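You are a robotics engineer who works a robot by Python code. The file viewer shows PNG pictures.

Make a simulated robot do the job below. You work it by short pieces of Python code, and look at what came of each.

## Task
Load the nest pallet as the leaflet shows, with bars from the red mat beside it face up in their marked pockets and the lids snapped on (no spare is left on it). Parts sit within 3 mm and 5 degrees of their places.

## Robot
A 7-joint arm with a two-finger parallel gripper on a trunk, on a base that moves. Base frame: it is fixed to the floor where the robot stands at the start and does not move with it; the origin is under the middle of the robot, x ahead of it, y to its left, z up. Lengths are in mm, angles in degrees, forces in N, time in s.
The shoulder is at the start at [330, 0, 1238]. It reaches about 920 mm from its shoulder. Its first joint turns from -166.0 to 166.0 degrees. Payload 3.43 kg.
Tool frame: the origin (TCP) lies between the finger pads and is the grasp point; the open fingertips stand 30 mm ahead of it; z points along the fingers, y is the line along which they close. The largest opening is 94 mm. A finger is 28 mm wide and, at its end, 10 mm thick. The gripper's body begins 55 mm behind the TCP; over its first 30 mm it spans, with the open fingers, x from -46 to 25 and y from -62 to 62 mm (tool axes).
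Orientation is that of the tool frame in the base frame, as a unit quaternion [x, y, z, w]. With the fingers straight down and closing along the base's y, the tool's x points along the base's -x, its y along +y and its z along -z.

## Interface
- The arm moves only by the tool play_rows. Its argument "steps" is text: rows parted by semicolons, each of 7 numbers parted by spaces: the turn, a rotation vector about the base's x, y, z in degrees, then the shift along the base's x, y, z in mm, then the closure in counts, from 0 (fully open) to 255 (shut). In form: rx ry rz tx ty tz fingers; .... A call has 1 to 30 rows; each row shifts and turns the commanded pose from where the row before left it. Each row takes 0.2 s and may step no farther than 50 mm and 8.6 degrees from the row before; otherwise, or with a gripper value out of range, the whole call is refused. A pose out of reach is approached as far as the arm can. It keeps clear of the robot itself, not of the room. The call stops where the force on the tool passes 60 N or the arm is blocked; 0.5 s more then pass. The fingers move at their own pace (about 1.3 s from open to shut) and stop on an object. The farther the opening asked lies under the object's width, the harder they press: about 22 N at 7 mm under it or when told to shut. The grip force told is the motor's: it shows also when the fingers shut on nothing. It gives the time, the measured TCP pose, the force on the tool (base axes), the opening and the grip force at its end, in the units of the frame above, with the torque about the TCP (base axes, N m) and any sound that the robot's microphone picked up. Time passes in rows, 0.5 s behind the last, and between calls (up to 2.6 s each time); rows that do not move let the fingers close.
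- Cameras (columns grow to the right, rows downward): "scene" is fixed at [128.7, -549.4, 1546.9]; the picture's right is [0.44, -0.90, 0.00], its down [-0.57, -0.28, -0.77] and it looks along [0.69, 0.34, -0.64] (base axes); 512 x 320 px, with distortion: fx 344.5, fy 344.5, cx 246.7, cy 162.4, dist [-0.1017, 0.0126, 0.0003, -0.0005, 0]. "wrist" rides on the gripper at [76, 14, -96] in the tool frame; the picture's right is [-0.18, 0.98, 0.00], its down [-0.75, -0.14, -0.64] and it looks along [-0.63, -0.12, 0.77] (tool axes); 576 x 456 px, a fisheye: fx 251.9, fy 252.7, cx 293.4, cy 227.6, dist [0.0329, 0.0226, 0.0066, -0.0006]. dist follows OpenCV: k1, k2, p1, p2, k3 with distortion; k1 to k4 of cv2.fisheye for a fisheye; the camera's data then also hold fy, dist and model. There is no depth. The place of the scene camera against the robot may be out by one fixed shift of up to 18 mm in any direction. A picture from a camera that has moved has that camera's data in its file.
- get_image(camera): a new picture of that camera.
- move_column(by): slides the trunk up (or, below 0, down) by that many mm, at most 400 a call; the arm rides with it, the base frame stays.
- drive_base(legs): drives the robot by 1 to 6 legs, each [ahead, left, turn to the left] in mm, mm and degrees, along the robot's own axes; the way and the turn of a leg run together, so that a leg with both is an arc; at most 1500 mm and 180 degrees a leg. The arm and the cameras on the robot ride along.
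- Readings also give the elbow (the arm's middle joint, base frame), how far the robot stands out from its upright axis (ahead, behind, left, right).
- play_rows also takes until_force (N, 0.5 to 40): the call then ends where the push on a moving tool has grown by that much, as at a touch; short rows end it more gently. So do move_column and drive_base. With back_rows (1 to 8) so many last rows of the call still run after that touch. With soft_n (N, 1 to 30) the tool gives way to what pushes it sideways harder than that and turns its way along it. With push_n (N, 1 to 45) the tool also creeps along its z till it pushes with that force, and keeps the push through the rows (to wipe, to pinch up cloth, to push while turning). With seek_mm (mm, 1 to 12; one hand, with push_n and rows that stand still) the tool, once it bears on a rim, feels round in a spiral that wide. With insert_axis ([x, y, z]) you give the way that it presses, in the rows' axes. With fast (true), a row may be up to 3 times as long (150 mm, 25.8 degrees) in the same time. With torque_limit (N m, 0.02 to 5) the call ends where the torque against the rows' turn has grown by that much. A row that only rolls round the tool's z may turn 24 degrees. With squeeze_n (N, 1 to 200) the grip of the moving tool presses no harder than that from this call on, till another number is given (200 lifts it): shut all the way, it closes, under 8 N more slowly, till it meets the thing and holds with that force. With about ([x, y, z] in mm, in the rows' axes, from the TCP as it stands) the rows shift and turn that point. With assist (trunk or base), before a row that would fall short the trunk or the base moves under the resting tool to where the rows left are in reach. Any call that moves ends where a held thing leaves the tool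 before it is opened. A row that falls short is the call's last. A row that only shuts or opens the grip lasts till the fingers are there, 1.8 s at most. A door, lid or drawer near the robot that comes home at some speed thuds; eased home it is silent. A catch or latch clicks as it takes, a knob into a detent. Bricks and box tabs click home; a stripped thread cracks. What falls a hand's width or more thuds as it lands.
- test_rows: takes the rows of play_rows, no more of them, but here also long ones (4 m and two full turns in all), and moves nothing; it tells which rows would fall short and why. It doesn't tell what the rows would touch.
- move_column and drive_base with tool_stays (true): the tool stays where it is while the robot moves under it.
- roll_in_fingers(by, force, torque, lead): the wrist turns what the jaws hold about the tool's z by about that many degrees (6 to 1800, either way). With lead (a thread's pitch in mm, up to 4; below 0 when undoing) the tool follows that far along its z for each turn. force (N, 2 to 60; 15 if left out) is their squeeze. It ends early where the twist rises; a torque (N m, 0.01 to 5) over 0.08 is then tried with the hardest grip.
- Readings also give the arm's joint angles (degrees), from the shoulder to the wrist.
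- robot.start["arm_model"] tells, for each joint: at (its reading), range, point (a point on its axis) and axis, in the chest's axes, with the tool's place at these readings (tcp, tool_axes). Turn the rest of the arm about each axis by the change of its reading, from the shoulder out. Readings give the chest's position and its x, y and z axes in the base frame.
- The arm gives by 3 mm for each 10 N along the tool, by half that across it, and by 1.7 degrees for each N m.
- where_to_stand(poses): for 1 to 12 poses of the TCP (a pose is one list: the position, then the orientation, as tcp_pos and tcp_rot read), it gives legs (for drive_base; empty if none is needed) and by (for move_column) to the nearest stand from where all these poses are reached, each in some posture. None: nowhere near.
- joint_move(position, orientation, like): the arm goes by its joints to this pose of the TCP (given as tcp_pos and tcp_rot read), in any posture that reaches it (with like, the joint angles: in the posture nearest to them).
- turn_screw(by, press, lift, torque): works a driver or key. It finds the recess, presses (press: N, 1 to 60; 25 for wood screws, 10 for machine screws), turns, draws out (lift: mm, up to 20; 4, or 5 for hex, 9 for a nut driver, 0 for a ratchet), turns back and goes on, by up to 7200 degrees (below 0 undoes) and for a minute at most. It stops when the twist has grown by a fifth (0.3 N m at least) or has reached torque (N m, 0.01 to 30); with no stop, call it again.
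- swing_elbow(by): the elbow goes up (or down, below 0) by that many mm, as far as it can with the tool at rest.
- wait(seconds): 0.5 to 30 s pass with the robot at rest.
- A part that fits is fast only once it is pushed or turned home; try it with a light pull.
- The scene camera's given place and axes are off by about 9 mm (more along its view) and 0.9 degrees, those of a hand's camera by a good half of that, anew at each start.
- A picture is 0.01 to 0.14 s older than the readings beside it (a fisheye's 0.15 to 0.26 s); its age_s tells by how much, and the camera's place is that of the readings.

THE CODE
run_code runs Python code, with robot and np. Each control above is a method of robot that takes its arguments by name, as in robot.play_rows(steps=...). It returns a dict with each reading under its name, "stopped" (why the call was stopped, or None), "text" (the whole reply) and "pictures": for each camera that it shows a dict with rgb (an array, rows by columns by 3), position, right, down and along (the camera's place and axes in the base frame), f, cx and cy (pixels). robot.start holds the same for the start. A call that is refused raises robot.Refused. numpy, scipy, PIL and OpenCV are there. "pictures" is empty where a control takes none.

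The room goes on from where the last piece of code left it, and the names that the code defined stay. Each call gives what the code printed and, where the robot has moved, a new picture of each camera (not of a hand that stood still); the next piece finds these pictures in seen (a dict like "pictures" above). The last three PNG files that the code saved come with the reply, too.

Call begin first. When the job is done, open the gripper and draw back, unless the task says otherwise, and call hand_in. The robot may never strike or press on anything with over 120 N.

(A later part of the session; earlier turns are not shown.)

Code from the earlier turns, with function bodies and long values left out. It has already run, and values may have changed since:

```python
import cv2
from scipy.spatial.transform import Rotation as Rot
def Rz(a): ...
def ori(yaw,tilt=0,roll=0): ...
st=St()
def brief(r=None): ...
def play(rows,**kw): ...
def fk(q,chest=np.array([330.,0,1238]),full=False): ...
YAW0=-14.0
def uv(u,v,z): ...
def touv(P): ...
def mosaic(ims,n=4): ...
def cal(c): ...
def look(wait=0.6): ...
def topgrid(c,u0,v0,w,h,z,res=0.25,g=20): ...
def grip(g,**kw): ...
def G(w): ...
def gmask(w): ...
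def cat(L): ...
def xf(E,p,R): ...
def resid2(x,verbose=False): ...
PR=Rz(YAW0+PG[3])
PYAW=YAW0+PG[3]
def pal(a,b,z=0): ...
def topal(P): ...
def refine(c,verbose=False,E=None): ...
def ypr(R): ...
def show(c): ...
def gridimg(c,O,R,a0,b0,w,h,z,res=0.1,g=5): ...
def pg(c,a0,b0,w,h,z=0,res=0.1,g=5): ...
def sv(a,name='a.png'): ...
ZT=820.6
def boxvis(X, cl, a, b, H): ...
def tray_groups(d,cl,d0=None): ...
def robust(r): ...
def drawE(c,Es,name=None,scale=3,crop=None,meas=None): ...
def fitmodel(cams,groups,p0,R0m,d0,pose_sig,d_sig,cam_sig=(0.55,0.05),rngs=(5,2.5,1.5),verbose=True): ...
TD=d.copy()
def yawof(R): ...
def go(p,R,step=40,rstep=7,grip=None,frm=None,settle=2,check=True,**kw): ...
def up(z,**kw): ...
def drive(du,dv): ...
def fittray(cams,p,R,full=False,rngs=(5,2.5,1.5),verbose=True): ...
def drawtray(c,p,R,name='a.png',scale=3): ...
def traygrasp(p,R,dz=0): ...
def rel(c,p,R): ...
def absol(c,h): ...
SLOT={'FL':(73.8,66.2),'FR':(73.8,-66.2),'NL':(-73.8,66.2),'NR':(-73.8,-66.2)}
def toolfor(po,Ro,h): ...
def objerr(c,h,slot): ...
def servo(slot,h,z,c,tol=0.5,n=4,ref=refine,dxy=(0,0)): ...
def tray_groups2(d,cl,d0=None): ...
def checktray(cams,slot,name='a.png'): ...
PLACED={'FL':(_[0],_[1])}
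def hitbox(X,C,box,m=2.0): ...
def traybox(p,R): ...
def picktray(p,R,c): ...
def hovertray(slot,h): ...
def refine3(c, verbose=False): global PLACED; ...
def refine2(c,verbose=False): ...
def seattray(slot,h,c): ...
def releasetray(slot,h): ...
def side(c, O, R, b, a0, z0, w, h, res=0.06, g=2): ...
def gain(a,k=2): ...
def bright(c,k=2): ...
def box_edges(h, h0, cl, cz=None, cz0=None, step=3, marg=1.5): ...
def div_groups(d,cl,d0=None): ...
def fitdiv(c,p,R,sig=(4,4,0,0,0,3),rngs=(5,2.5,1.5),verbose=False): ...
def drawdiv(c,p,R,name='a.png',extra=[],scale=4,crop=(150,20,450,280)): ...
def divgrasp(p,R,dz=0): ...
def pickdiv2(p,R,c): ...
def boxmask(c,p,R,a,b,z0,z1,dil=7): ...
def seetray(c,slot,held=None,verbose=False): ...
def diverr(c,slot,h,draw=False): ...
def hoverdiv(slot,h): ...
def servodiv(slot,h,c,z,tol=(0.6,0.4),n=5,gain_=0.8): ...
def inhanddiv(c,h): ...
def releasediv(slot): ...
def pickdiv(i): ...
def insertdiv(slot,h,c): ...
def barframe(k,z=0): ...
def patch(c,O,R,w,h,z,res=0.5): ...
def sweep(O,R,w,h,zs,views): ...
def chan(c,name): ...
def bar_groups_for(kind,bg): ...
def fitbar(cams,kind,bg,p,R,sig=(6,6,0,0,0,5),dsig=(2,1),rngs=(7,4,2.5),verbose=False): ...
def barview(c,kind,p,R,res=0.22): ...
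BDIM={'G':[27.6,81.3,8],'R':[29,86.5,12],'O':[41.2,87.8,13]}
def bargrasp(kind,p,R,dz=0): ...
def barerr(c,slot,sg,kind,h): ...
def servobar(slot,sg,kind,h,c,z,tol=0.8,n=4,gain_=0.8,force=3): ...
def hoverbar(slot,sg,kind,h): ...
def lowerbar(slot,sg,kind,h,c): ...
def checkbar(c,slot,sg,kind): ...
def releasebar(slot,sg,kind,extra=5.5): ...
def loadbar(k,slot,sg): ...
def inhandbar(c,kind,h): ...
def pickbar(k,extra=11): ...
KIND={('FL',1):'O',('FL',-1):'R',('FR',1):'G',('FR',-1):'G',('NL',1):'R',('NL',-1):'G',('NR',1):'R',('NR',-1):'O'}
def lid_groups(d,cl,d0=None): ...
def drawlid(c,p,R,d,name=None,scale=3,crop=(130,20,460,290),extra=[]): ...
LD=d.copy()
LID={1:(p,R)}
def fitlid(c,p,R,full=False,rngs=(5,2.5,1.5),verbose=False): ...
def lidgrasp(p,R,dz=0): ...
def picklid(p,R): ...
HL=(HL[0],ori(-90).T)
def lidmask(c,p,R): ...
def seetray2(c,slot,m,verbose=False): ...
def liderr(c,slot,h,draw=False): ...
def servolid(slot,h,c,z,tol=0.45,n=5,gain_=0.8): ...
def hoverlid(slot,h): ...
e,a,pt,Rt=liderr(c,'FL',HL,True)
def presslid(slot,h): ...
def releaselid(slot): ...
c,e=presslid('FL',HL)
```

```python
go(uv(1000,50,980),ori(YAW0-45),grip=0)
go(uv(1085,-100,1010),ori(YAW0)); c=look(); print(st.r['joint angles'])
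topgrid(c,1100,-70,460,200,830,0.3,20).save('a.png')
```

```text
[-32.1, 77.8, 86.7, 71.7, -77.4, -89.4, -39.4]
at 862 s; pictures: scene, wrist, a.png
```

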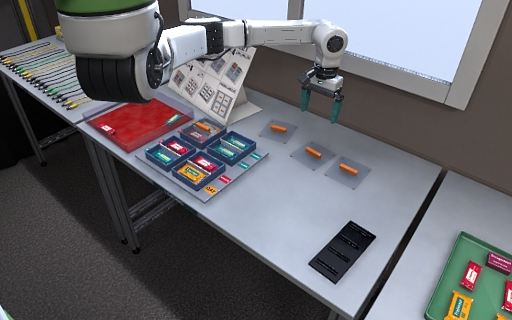

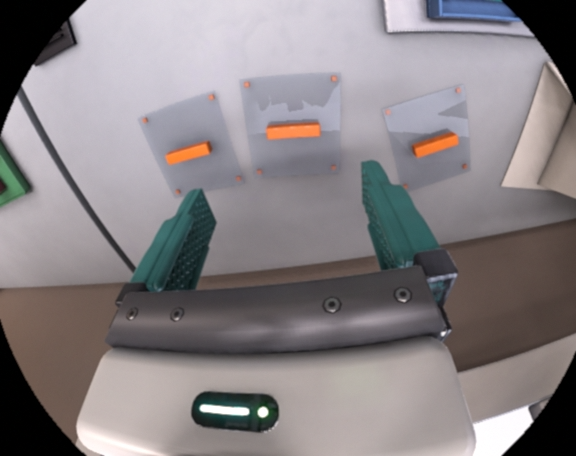

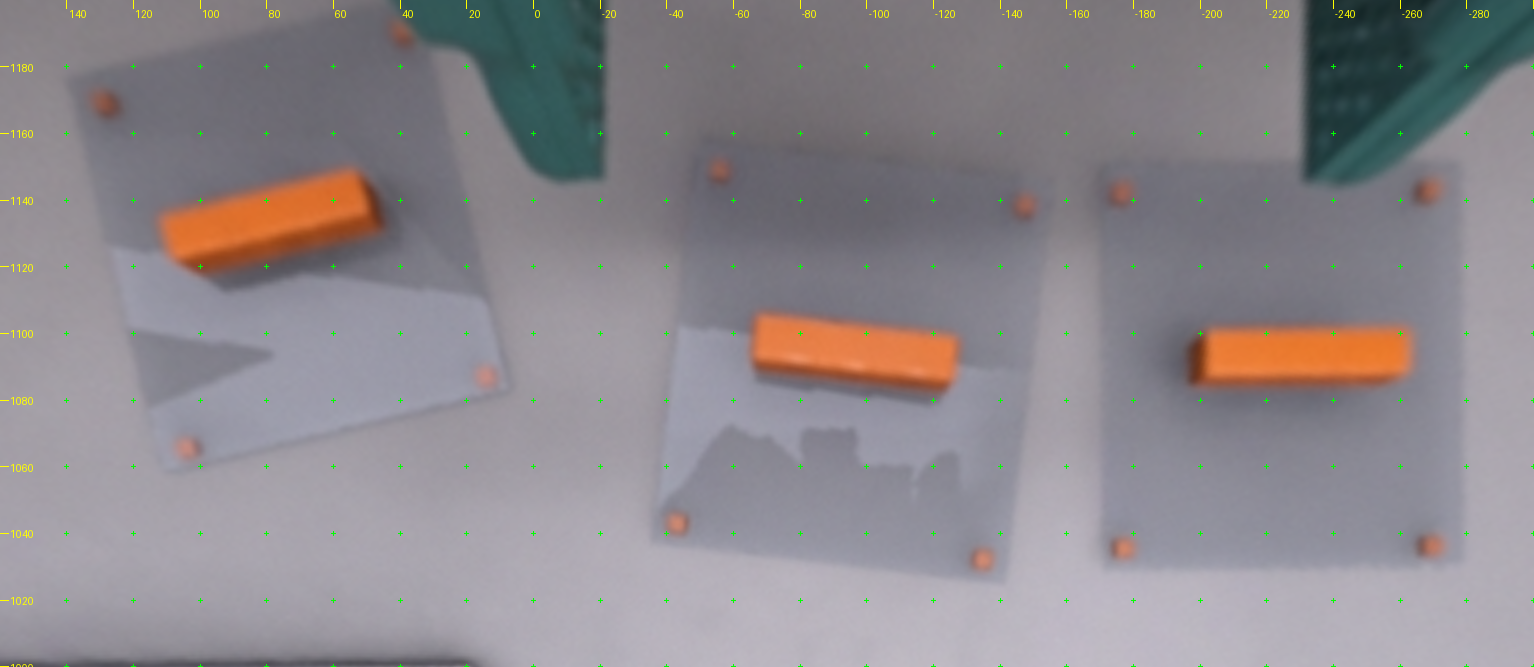

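```python
for k,(u_,v_,a_) in {2:(1131,76,13),3:(1093,-96,-7),4:(1092,-227,0.4)}.items():
    LID[k]=fitlid(c,uv(u_,v_,ZT),Rz(YAW0+a_),verbose=True); print(k,touv(LID[k][0]),yawof(LID[k][1])-YAW0)
def setlid(slot,h):
    c=hoverlid(slot,h)
    c,e=servolid(slot,h,c,3.2,tol=0.7,n=4,gain_=0.7)
    e,a,pt,Rt=liderr(c,slot,h)
    for i in range(4):
        dz=-1.0 if e[2]>2.2 else (-0.3 if e[2]>1.2 else 0.3)
        rv=Rot.from_matrix(Rt@absol(c,h)[1].T).as_rotvec(degrees=True)*0.2
        r=play([list(rv)+list(Rt@np.array([-0.3*e[0],-0.3*e[1],dz]))+[255]]*2+[[0]*6+[255]],until_force=3)
        if r['stopped'] or 'heard' in r['text']: brief()
        c=look(); e,a,pt,Rt=liderr(c,slot,h)
        if np.abs(e[:2]).max()<0.6 and e[2]<2.2: break
    r=play([[0,0,0]+list(Rt@np.array([-0.25*e[0],-0.25*e[1],-0.7]))+[255]]*2+[[0,0,0,0,0,-0.7,255]]*10,until_force=3); brief(); snapd='snap' in r['text']
    c=look(); print(st.r['wrist_force'],st.r['wrist_torque']); e,a,pt,Rt=liderr(c,slot,h,True)
    return c,e,snapd
HL,c=picklid(*LID[3]); HL=(HL[0],ori(-90).T); up(950)
c,e,snapd=setlid('FR',HL); print(snapd)
```

```text
fit n [[74, 60]] med px 0.11 sd [0.06 0.1  0.   0.   0.   0.08]
2 [1132.11   76.31  820.6 ] 13.466882874494088
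fit n [[74, 80]] med px 0.12 sd [0.05 0.06 0.   0.   0.   0.06]
3 [1093.41  -95.89  820.6 ] -6.739623766770727
fit n [[70, 71]] med px 0.15 sd [0.06 0.08 0.   0.   0.   0.07]
4 [1092.07 -227.72  820.6 ] 0.4339660817695421
[-29.0, 70.9, 94.9, 60.5, -75.4, -76.3, 62.6]
fit n [[56, 60]] med px 0.16 sd [0.04 0.05 0.   0.   0.   0.04]
err [-0.21 -1.55  1.53] [-110.97   -0.15    0.26] -20.718079709157493
err [ 0.3   0.49 -0.18] [-111.03    0.28   -0.13] -20.769845992327497
err [-0.5  -0.61  0.74] [-110.5     0.31   -0.13] -20.78645829216117
p [1037.9, -356.5, 857.4] ypr [-110.52   -0.04    0.25] F [0.7, 0.2, 0.2] T [0.01, -0.01, -0.01] w 13.2 g 21.6 stop None  | mean force: [-0.01, -0.21, 0.2] | stops so far: 1
p [1036.1, -356.3, 901.8] ypr [-110.36   -0.1     0.35] F [0.2, 0.7, -1.5] T [-0.01, -0.02, 0.0] w 13.1 g 22.4 stop None  | mean force: [0.28, -0.41, -0.18] | stops so far: 1
fit n [[16, 60]] med px 0.15 sd [0.05 0.06 0.12 0.12 0.24 0.06]
in hand [-0.95  0.   37.76] [-0.85 -0.28 36.71] [-0.2   0.52 -0.07]
[-73.6, 77.5, 103.3, 101.0, -75.0, -79.8, 59.0]
lid on tray [ 0.65 -1.68 11.39] [ 0.26  0.07 -0.05] tray shift [-0.3   0.53 -0.96] tcp z 907.0
lid on tray [ 1.52 -1.    3.12] [ 0.25  0.11 -0.02] tray shift [-0.02  0.28  0.21] tcp z 899.9
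lid on tray [ 0.23 -0.72  3.53] [ 0.31  0.06 -0.08] tray shift [0.01 0.29 0.22] tcp z 900.3
lid on tray [ 0.45 -0.62  4.03] [-0.21  0.11 -0.04] tray shift [ 0.1  -0.84 -0.21] tcp z 900.4
lid on tray [ 0.45 -0.62  4.03] [-0.21  0.11 -0.04] tray shift [ 0.1  -0.84 -0.21] tcp z 900.4
lid on tray [-0.22  0.8   1.3 ] [-0.12  0.11 -0.04] tray shift [-0.23  0.02 -0.01] tcp z 897.8
lid on tray [0.04 0.88 0.82] [-0.16 -0.21  0.27] tray shift [ 0.04 -0.03 -0.09] tcp z 897.3
lid on tray [-0.46 -0.64  0.94] [-0.07 -0.22  0.22] tray shift [-0.92 -0.12  0.31] tcp z 897.8
lid on tray [0.48 0.16 1.46] [-0.02  0.16 -0.04] tray shift [ 0.23  0.28 -0.03] tcp z 898.0
p [923.8, -111.5, 895.3] ypr [-103.65   -0.11   -0.23] F [-1.8, 0.1, -1.1] T [-0.05, -0.06, -0.01] w 13.1 g 21.7 stop stopped in row 8: the force on the tool changed by as much as was asked; the commanded pose now lies on the row's line, as far along as the tool got  | joints allow a turn about the tool's z of: [110.0, -260.0] | heard: snap | stops so far: 1 | stopped in row 8: the force on the tool changed by as much as was asked; the commanded pose now lies on the row's line, as far along as the tool got
[-0.8, 0.5, -1.2] [-0.05, -0.01, -0.02]
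fit n [[78, 52, 34, 38]] med px 0.15 sd [0.03 0.04 0.06 0.06 0.07 0.04]
lid on tray [ 0.03  0.31 -1.38] [-0.02  0.09 -0.12] tray shift [-1.11 -0.8   0.55] tcp z 895.7
True
at 894 s; pictures: scene, wrist, b.png, a.png
```

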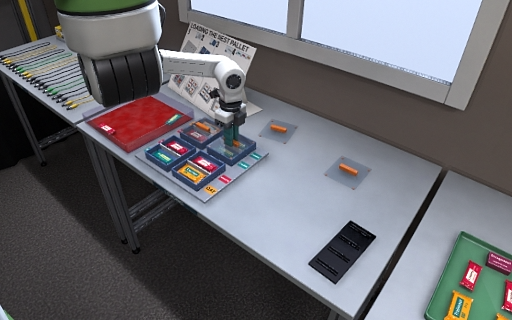

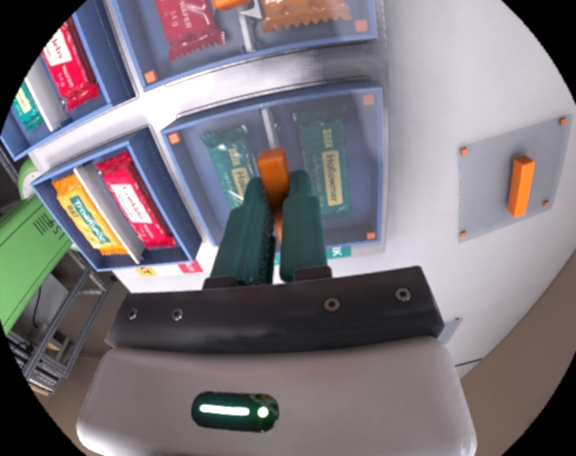

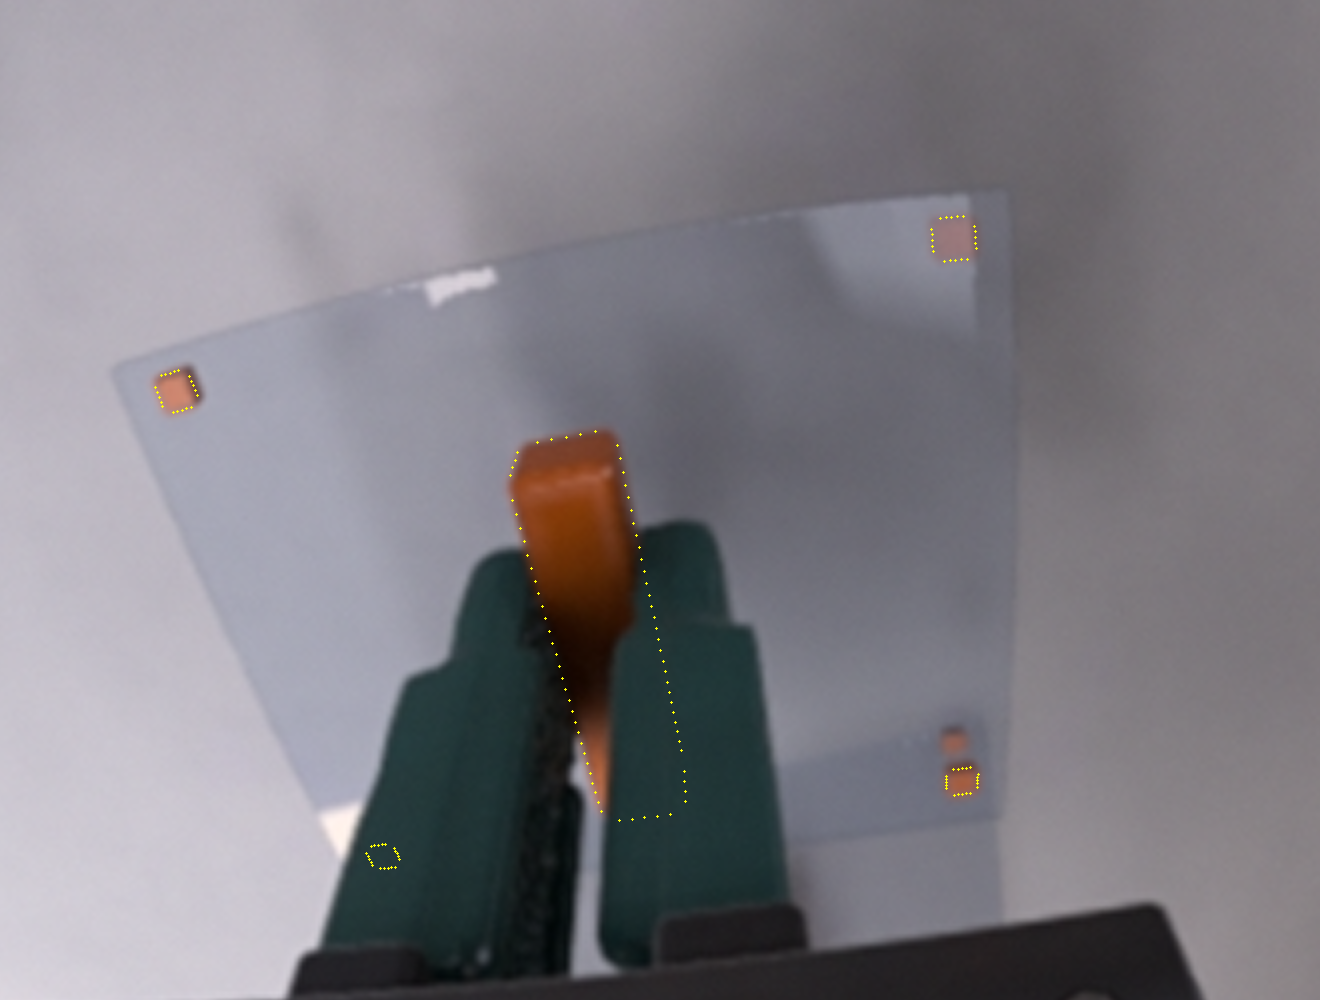

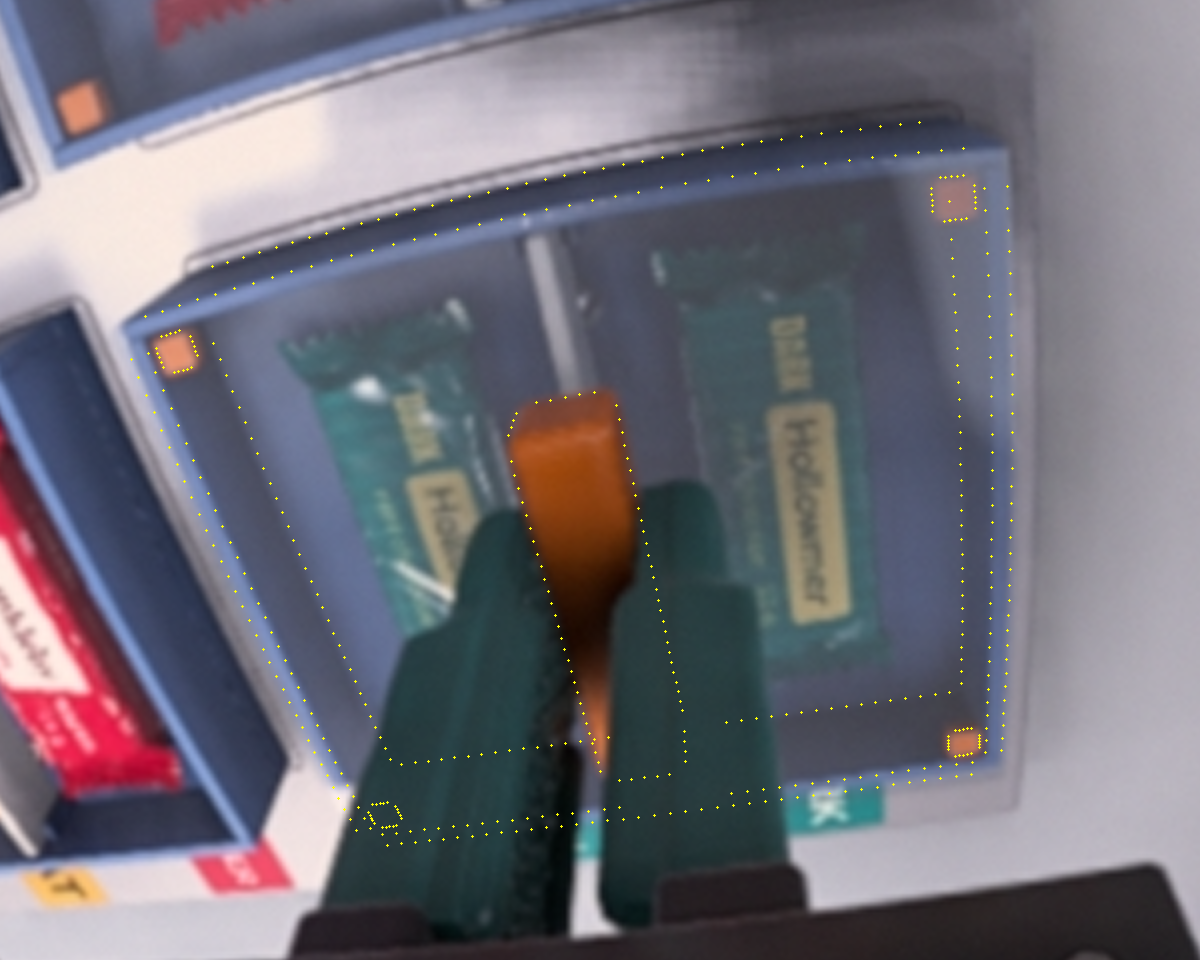

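```python
c,e=presslid('FR',HL); releaselid('FR')
HL,c=picklid(*LID[4]); HL=(HL[0],ori(-90).T); up(960)
c,e,snapd=setlid('NL',HL); print(snapd)
```

```text
p [924.2, -110.4, 895.1] ypr [-103.56   -0.09   -0.07] F [-1.0, 0.3, 0.4] T [-0.08, -0.1, -0.03] w 13.1 g 22.2 stop stopped in row 7: the force on the tool changed by as much as was asked; the commanded pose now lies on the row's line, as far along as the tool got  | joints allow a turn about the tool's z of: [110.0, -260.0] | stops so far: 1 | stopped in row 7: the force on the tool changed by as much as was asked; the commanded pose now lies on the row's line, as far along as the tool got
F [-0.9, 0.3, 1.3] : [-1.26, -0.19, 0.9]
wrist_to
lid on tray [-0.09  0.35 -1.34] [-0.01 -0.04 -0.08] tray shift [-0.42 -0.26  0.29] tcp z 895.5
p [924.4, -110.3, 894.8] ypr [-103.56   -0.09   -0.07] F [-0.4, -0.4, 0.0] T [-0.02, -0.04, 0.0] w 26.1 g 0.0 stop None  | mean force: [0.16, 0.07, -0.14] | stops so far: 1
LID FR [ 0.03  0.07 -0.76] [-0.2   0.03 -0.45]
[-11.3, 68.9, 88.8, 50.2, -72.8, -77.8, 48.7]
fit n [[54, 60]] med px 0.13 sd [0.04 0.05 0.   0.   0.   0.04]
err [ 2.19 -0.11  3.17] [-103.61    0.05   -0.15] -13.62473670034039
err [ 2.2  -0.53 -1.49] [-103.62   -0.05    0.37] -13.589024466842769
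err [0.7  0.46 0.23] [-103.66    0.04   -0.36] -13.623233369819664
p [1002.9, -485.8, 857.8] ypr [-103.65    0.03   -0.41] F [0.5, 0.3, -0.3] T [-0.06, -0.02, 0.04] w 13.3 g 22.5 stop None  | mean force: [0.15, -0.36, 0.25] | stops so far: 1
p [1004.3, -485.4, 900.8] ypr [-103.56    0.03   -0.41] F [-0.8, 0.1, -0.2] T [0.03, 0.0, 0.03] w 13.3 g 21.7 stop None  | mean force: [0.09, -0.3, -0.36] | stops so far: 1
fit n [[18, 60]] med px 0.14 sd [0.05 0.06 0.11 0.13 0.21 0.05]
in hand [ 0.58  0.   38.27] [ 0.88 -0.24 37.22] [ 0.02 -0.07 -0.2 ]
[-103.1, 82.7, 110.4, 111.3, -75.4, -74.1, 77.8]
lid on tray [-1.14 -0.15 11.88] [-0.16 -0.33  0.24] tray shift [-0.49 -0.23 -0.43] tcp z 908.4
lid on tray [ 0.41 -0.04  3.23] [ 0.37 -0.29  0.17] tray shift [-0.33  0.25 -0.18] tcp z 900.0
lid on tray [ 0.41 -0.04  3.23] [ 0.37 -0.29  0.17] tray shift [-0.33  0.25 -0.18] tcp z 900.0
lid on tray [0.5  0.47 1.  ] [ 0.41  0.05 -0.2 ] tray shift [-0.43 -0.63  0.22] tcp z 898.1
p [810.1, 50.8, 894.6] ypr [-103.16   -0.02   -0.16] F [4.2, 1.2, -1.6] T [0.02, -0.02, -0.05] w 13.3 g 22.4 stop stopped in row 4: the force on the tool changed by as much as was asked; the commanded pose now lies on the row's line, as far along as the tool got  | joints allow a turn about the tool's z of: [90.0, -280.0] | heard: snap | stops so far: 1 | stopped in row 4: the force on the tool changed by as much as was asked; the commanded pose now lies on the row's line, as far along as the tool got
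[2.0, 1.6, -2.1] [0.02, -0.03, -0.04]
fit n [[88, 60, 49, 39]] med px 0.24 sd [0.03 0.05 0.06 0.06 0.07 0.05]
lid on tray [-0.17  0.14 -1.5 ] [ 0.29  0.07 -0.13] tray shift [ 0.43 -0.25 -0.16] tcp z 895.3
True
at 926 s; pictures: scene, wrist, c_FR.png, b.png, a.png
```

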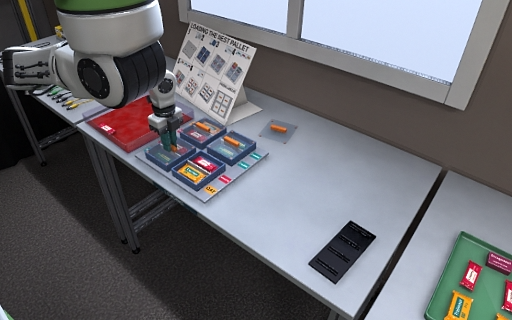

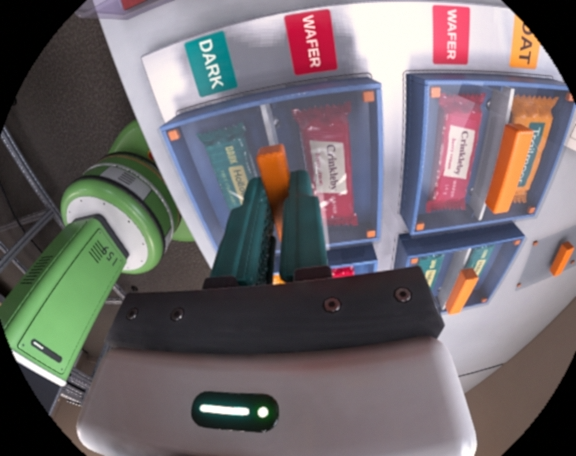

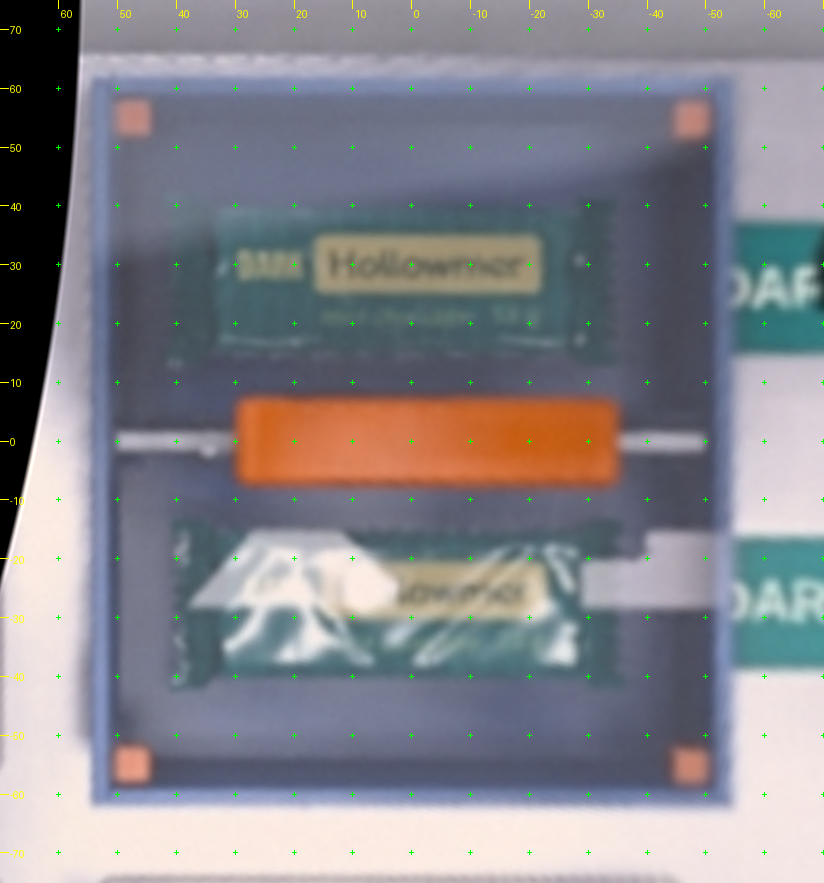

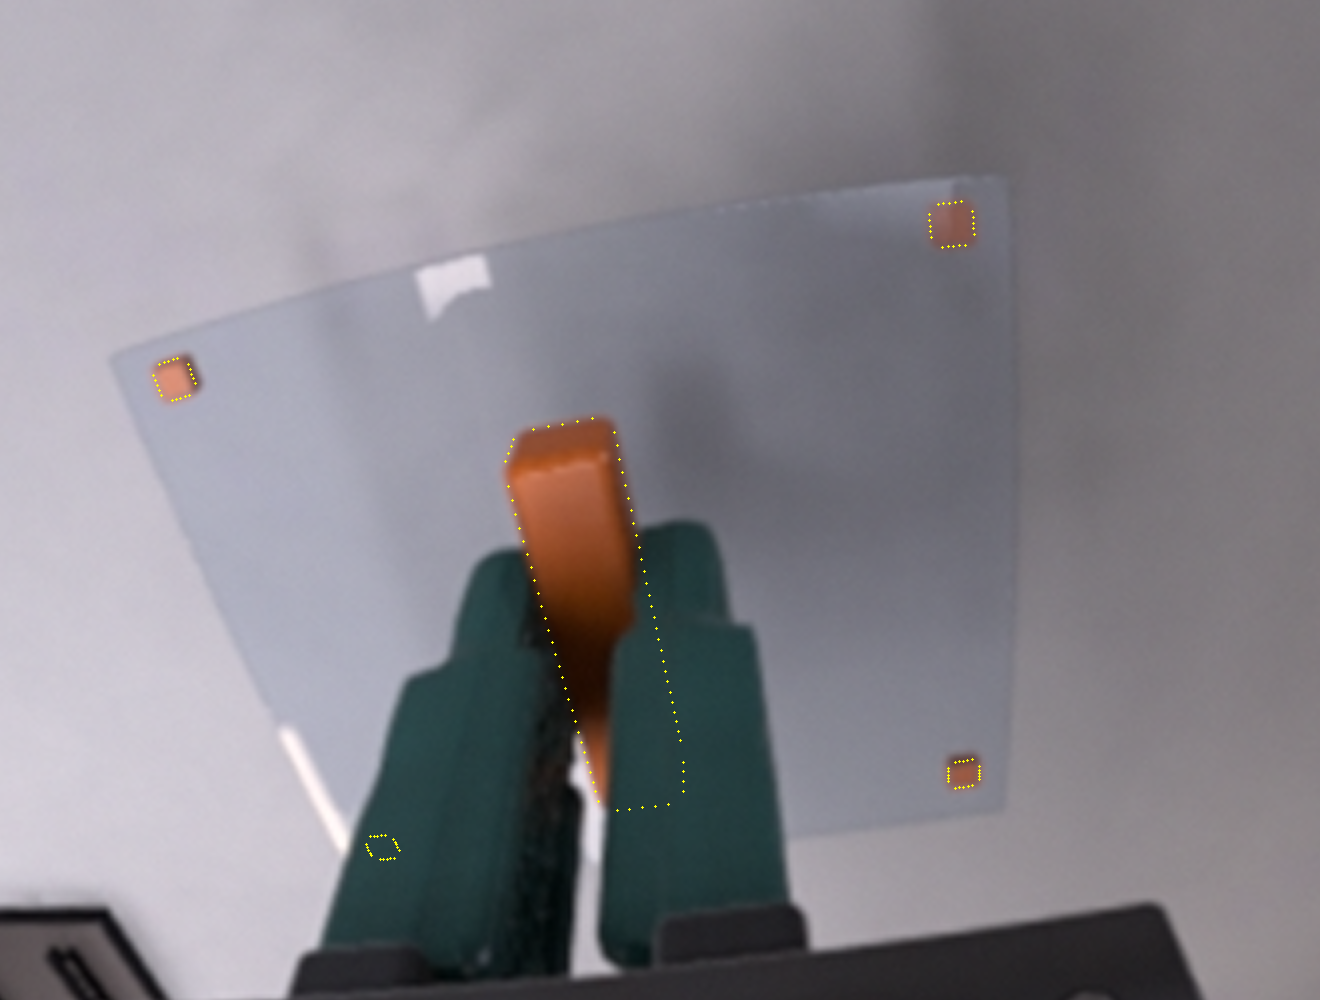

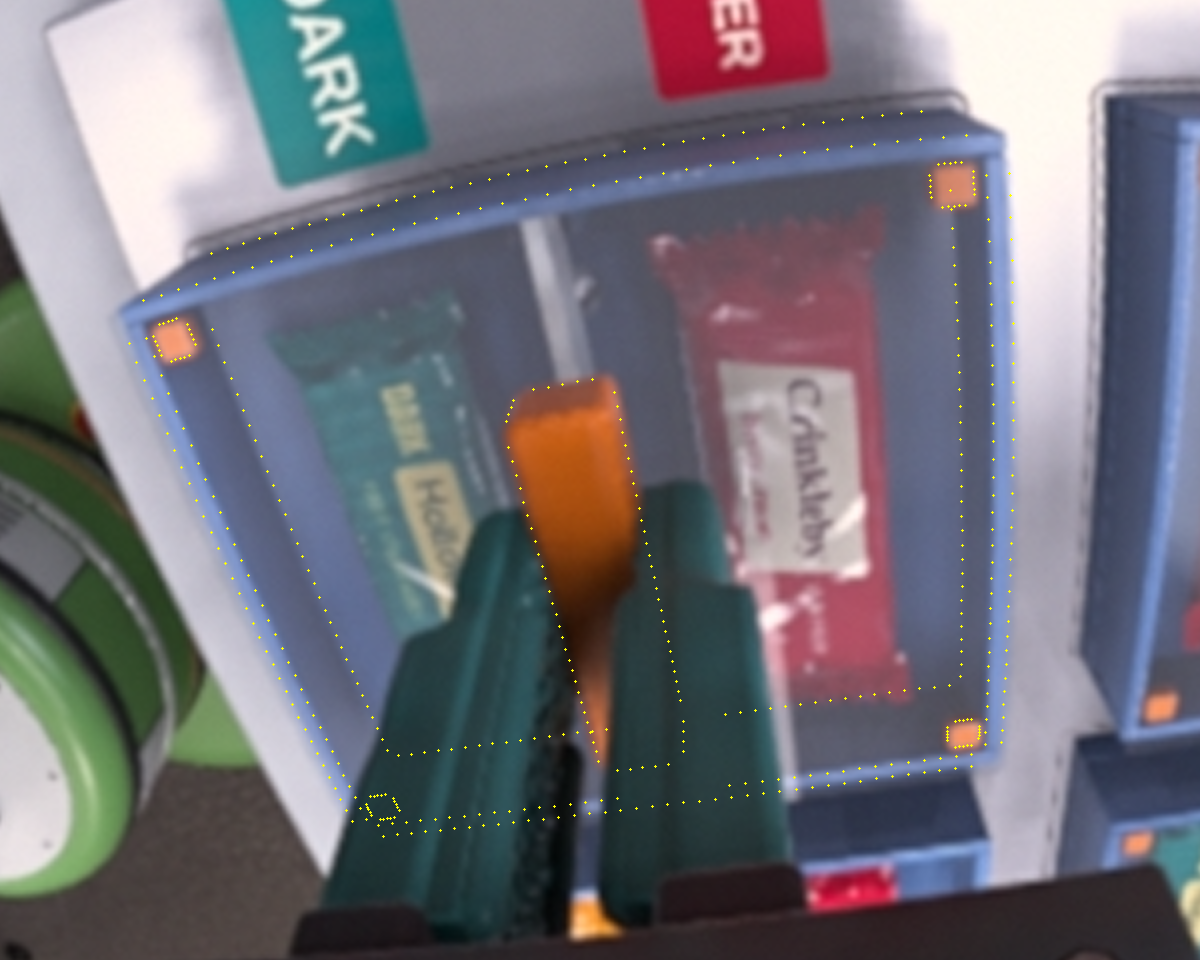

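```python
c,e=presslid('NL',HL); releaselid('NL')
go(uv(950,20,965),ori(YAW0-80),grip=G(30))
go(uv(1120,10,935),ori(YAW0-77)); c=look(); print(st.r['joint angles'],touv(st.r['elbow']))
P,Rr,pts=fk(st.r['joint angles'],chest=np.zeros(3),full=True); h=st.r['robot x, y, heading'][2]
print(touv((pts@Rz(h).T)+st.r['chest position']))
```

```text
p [810.2, 50.8, 894.5] ypr [-103.16   -0.11   -0.23] F [0.3, 0.3, 0.4] T [0.02, 0.01, 0.03] w 13.3 g 21.6 stop stopped in row 9: the force on the tool changed by as much as was asked; the commanded pose now lies on the row's line, as far along as the tool got  | joints allow a turn about the tool's z of: [90.0, -280.0] | stops so far: 1 | stopped in row 9: the force on the tool changed by as much as was asked; the commanded pose now lies on the row's line, as far along as the tool got
F [-0.8, 0.3, 1.9] : [-0.45, 0.11, 0.87]
wrist_to
lid on tray [-0.12  0.15 -1.52] [ 0.28  0.12 -0.17] tray shift [ 0.4  -0.31 -0.2 ] tcp z 895.2
p [807.9, 50.0, 895.5] ypr [-103.16   -0.11   -0.23] F [0.4, 0.0, 0.5] T [0.01, -0.02, 0.03] w 25.9 g 0.1 stop None  | mean force: [0.14, -0.35, -0.25] | stops so far: 1
LID NL [ 0.03  0.22 -0.47] [ 0.27  0.01 -0.05]
[-37.0, 72.5, 89.2, 56.6, -74.7, -80.6, 56.2] [ 828.45  154.82 1196.3 ]
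[[ 520.48  -26.31 1412.1 ]
 [ 520.48  -26.3  1312.1 ]
 [ 605.6    37.08 1278.6 ]
 [ 826.8   155.16 1201.04]
 [ 935.51  152.27 1175.05]
 [1118.75   12.81 1140.4 ]
 [1119.41   12.72 1070.4 ]]
at 939 s; pictures: scene, wrist, c_NL.png
```

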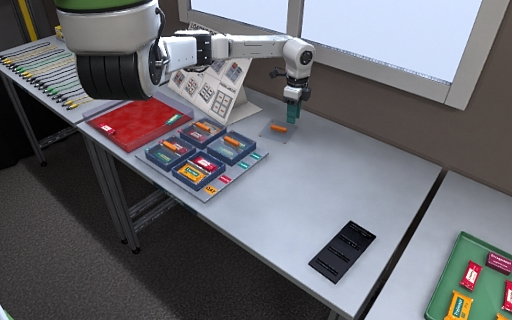

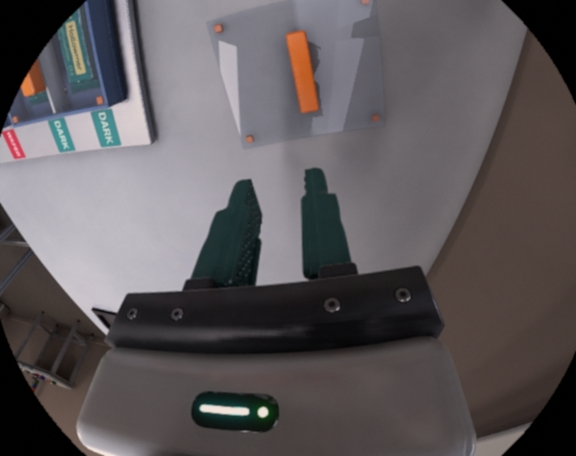

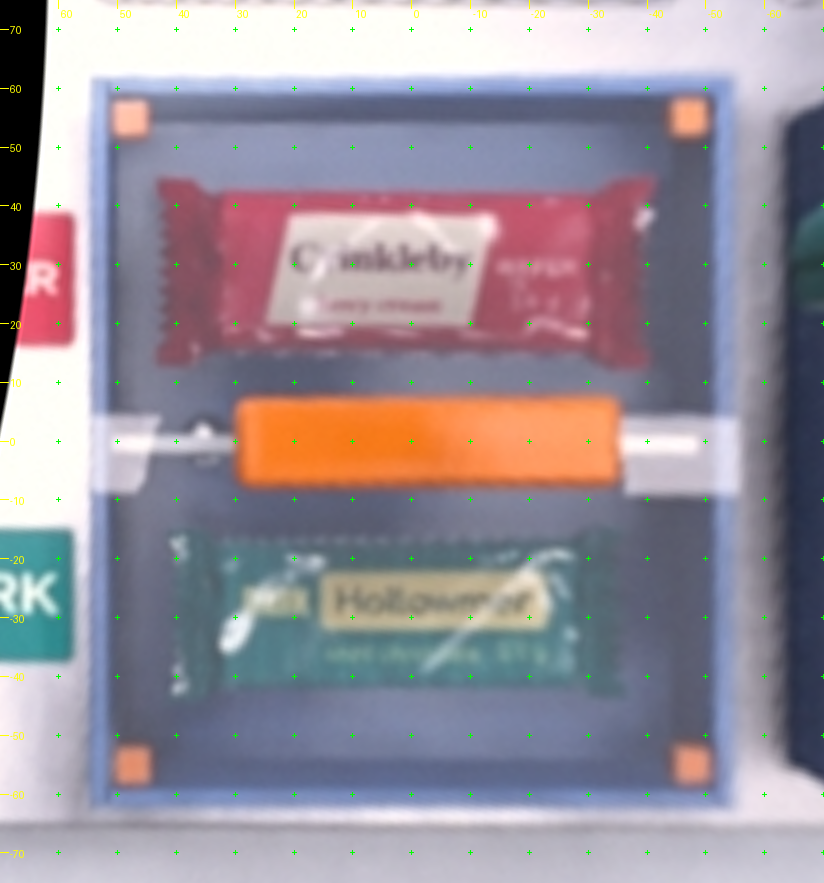

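```python
LID[2]=fitlid(c,*LID[2],verbose=True)
go(*lidgrasp(*LID[2],70),step=12,until_force=4)
HL,c=picklid(*LID[2]); HL=(HL[0],ori(-90).T)
go(uv(1090,20,950),ori(YAW0-80),step=20); up(960)
c,e,snapd=setlid('NR',HL); print(snapd)
```

```text
fit n [[66, 60]] med px 0.22 sd [0.04 0.05 0.   0.   0.   0.05]
[-37.5, 70.1, 89.0, 44.9, -75.0, -76.7, 67.5]
fit n [[55, 60]] med px 0.16 sd [0.04 0.05 0.   0.   0.   0.05]
err [ 0.53 -0.12 -0.5 ] [-90.74  -0.     0.01] -0.42514824734614726
err [-0.49 -0.79  0.41] [-90.23  -0.05  -0.03] -0.406584241379234
err [ 0.77 -0.08 -0.25] [-90.2   -0.07  -0.08] -0.3541331687747237
p [1115.6, -201.0, 858.3] ypr [-90.16  -0.08  -0.08] F [-0.9, -1.1, -0.4] T [-0.03, -0.07, 0.01] w 12.9 g 22.1 stop None  | mean force: [0.13, -0.03, 0.01] | stops so far: 1
p [1116.7, -199.0, 903.0] ypr [-90.16  -0.08  -0.08] F [-0.1, 0.6, -0.9] T [-0.02, 0.0, 0.01] w 12.9 g 21.7 stop None  | mean force: [0.13, -0.16, -0.46] | stops so far: 1
fit n [[18, 60]] med px 0.15 sd [0.05 0.06 0.12 0.17 0.18 0.05]
in hand [-0.03  0.   38.75] [ 0.14 -0.32 37.41] [-0.07  0.47 -0.31]
[-93.6, 77.5, 111.4, 126.6, -66.8, -80.6, 51.9]
lid on tray [ 1.19  2.09 10.54] [ 0.01 -0.05  0.2 ] tray shift [-0.32  0.35  0.26] tcp z 907.7
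lid on tray [-0.    1.07  3.19] [-0.01 -0.09  0.23] tray shift [-0.84  0.25 -0.35] tcp z 899.8
lid on tray [-0.63 -0.23  3.52] [-0.03 -0.03 -0.21] tray shift [-0.56  0.18  0.46] tcp z 900.9
lid on tray [-0.63 -0.23  3.52] [-0.03 -0.03 -0.21] tray shift [-0.56  0.18  0.46] tcp z 900.9
lid on tray [1.04 0.07 1.27] [ 0.11 -0.02 -0.27] tray shift [-0.54 -0.11  0.74] tcp z 898.9
lid on tray [0.51 0.74 0.77] [-0.05 -0.02 -0.13] tray shift [ 0.33 -0.13 -0.08] tcp z 897.6
lid on tray [-0.17  0.48  1.3 ] [ 0.01  0.   -0.31] tray shift [-0.39 -0.52  0.14] tcp z 898.4
p [779.6, -77.0, 896.2] ypr [-103.32   -0.18   -0.14] F [0.2, 0.0, 2.5] T [0.02, 0.02, -0.02] w 12.9 g 22.1 stop stopped in row 7: the force on the tool changed by as much as was asked; the commanded pose now lies on the row's line, as far along as the tool got  | joints allow a turn about the tool's z of: [60.0, -260.0] | heard: snap | stops so far: 1 | stopped in row 7: the force on the tool changed by as much as was asked; the commanded pose now lies on the row's line, as far along as the tool got
[0.6, 1.3, 2.3] [0.01, -0.01, 0.01]
fit n [[98, 59, 46, 39]] med px 0.19 sd [0.03 0.04 0.06 0.06 0.07 0.04]
lid on tray [-0.16  0.18 -1.28] [-0.   -0.   -0.26] tray shift [ 0.34 -0.19  0.18] tcp z 895.8
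True
at 970 s; pictures: scene, wrist, b.png, a.png
```

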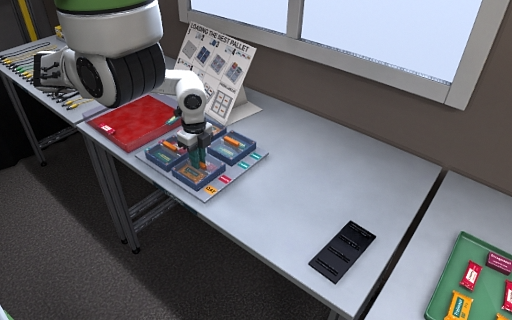

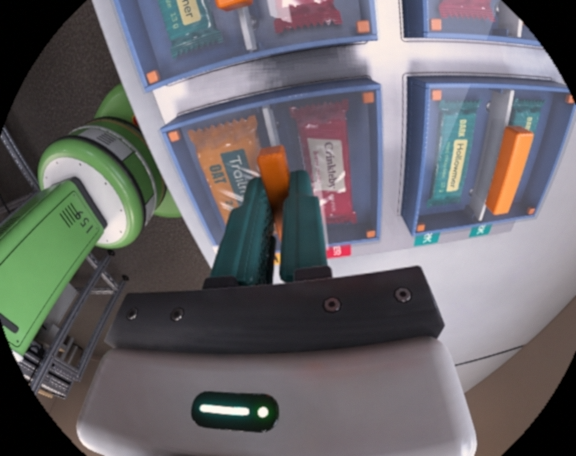

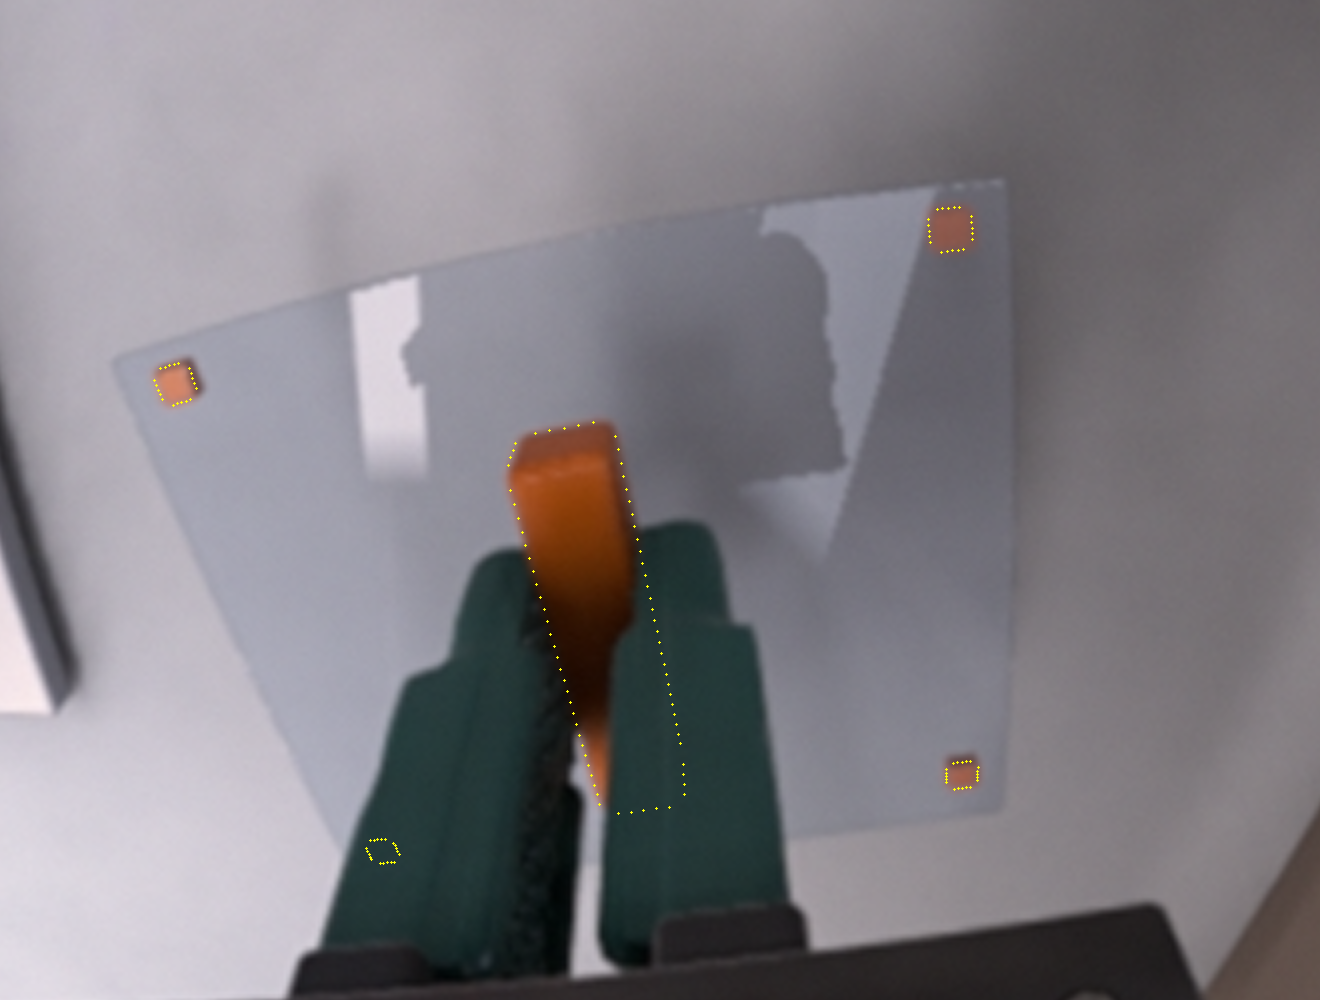

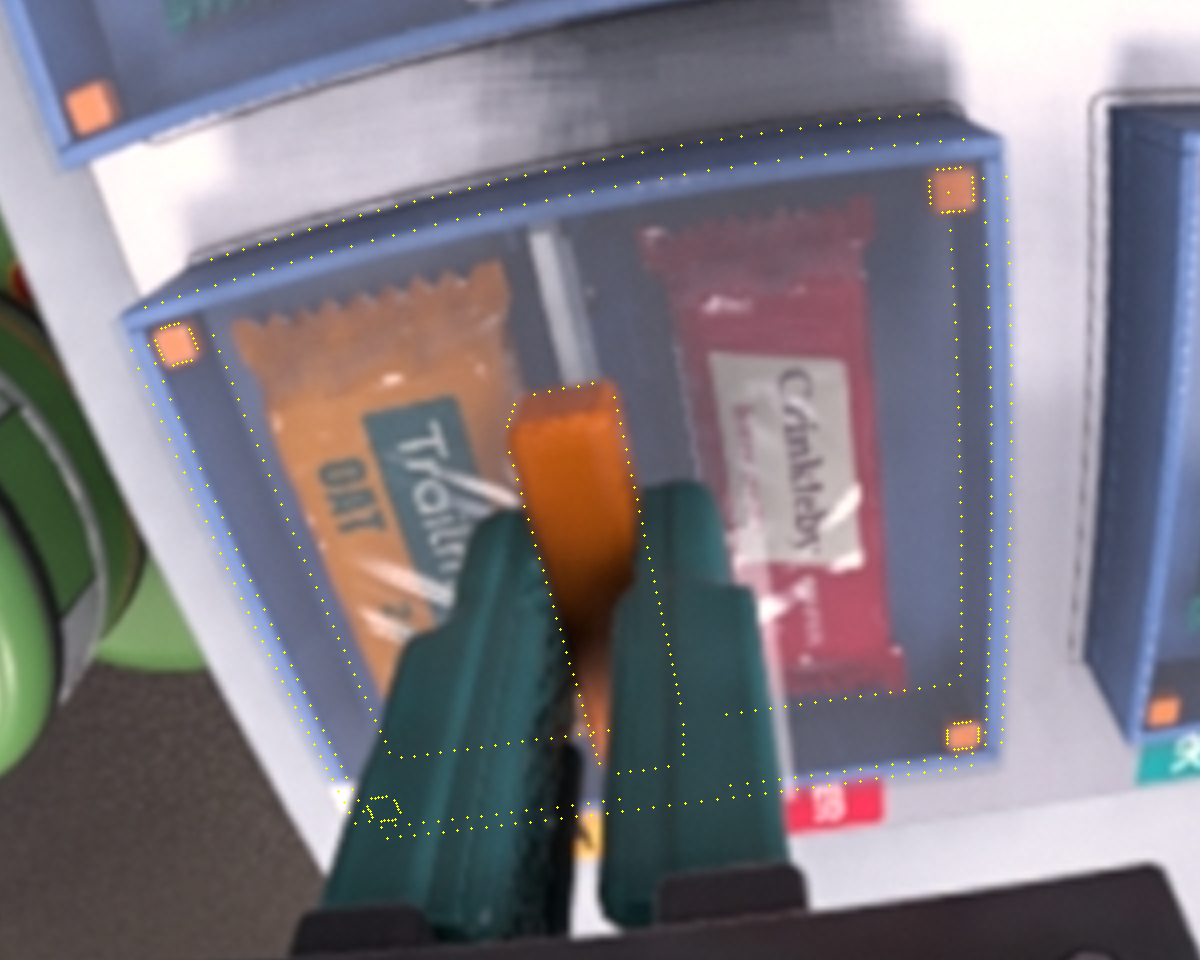

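```python
r=play([[0,0,0,0,0,0.5,255]]*5+[[0]*6+[255]]); st.r=robot.wait(seconds=1.0); brief(); c=look(); liderr(c,'NR',HL)
c,e=presslid('NR',HL); releaselid('NR')
grip(0); SV=[]
for a,b,z in [(150,45,170),(150,-85,170),(0,-85,170),(0,45,170)]:
    go(pal(a,b,z),ori(PYAW)); SV.append(refine2(look(),True))
ims=[]
for c,slot in zip(SV,['FL','FR','NR','NL']):
    pl,Rl=fitlid(c,pal(*SLOT[slot],26),PR,full=True,rngs=(4,2,1.5))
    print(slot,'lid vs nominal',topal(pl)-np.r_[SLOT[slot],0],Rot.from_matrix(PR.T@Rl).as_euler('ZYX',degrees=True))
    im=gridimg(c,pal(*SLOT[slot],0),PR,0,0,130,140,12,0.19,10)
    for sg in (1,-1):
        W,L,H=BDIM[KIND[slot,sg]]
        cv2.rectangle(im,(int((65-L/2)/0.19),int((70-sg*30.4-W/2)/0.19)),(int((65+L/2)/0.19),int((70-sg*30.4+W/2)/0.19)),(255,255,0),1)
    ims.append(im)
sv(mosaic([ims[0],ims[1],ims[3],ims[2]],2),'a.png')
```

```text
p [779.8, -76.1, 898.0] ypr [-103.32   -0.18   -0.14] F [-0.9, -0.6, -2.9] T [-0.06, 0.06, 0.05] w 12.9 g 21.7 stop None  | mean force: [-0.1, -0.6, -2.74] | stops so far: 1
lid on tray [-0.15  0.2  -1.27] [-0.02  0.02 -0.29] tray shift [0.04 0.16 1.86] tcp z 897.5
p [779.6, -77.0, 895.3] ypr [-103.32   -0.18   -0.14] F [-1.1, -0.2, 1.2] T [0.0, -0.01, 0.01] w 12.9 g 22.0 stop stopped in row 10: the force on the tool changed by as much as was asked; the commanded pose now lies on the row's line, as far along as the tool got  | joints allow a turn about the tool's z of: [60.0, -260.0] | stops so far: 1 | stopped in row 10: the force on the tool changed by as much as was asked; the commanded pose now lies on the row's line, as far along as the tool got
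F [0.1, -0.6, 1.4] : [0.06, -0.56, 0.87]
wrist_to
lid on tray [-0.15  0.21 -1.3 ] [-0.02  0.03 -0.27] tray shift [-0.56 -1.46  0.34] tcp z 896.0
p [778.8, -76.9, 894.8] ypr [-103.32   -0.18   -0.14] F [0.3, -0.7, -0.5] T [-0.01, -0.03, 0.04] w 26.1 g 0.0 stop None  | mean force: [-0.13, -0.23, 0.12] | stops so far: 1
LID NR [ 0.08  0.2  -0.53] [ 0.07  0.23 -0.1 ]
refine n 52 577 dx [-0.23  0.08  0.03 -0.    0.01  0.02] med 0.31
refine n 49 419 dx [-0.33 -0.07 -0.03 -0.01  0.02 -0.02] med 0.26
refine n 109 908 dx [ 0.74  0.12 -0.2  -0.02 -0.05  0.01] med 0.21
refine n 77 1086 dx [ 0.8  -0.22 -0.56 -0.03 -0.04 -0.02] med 0.28
FL lid vs nominal [-0.94 -0.3  27.72] [-0.02  0.39  0.05]
FR lid vs nominal [ 0.49 -0.23 25.91] [ 0.15 -0.83  0.41]
NR lid vs nominal [-0.75  0.43 27.86] [ 0.22  0.76 -0.21]
NL lid vs nominal [-0.38 -1.04 25.54] [ 0.48 -0.99  0.53]
at 992 s; pictures: scene, wrist, c_NR.png, a.png
```

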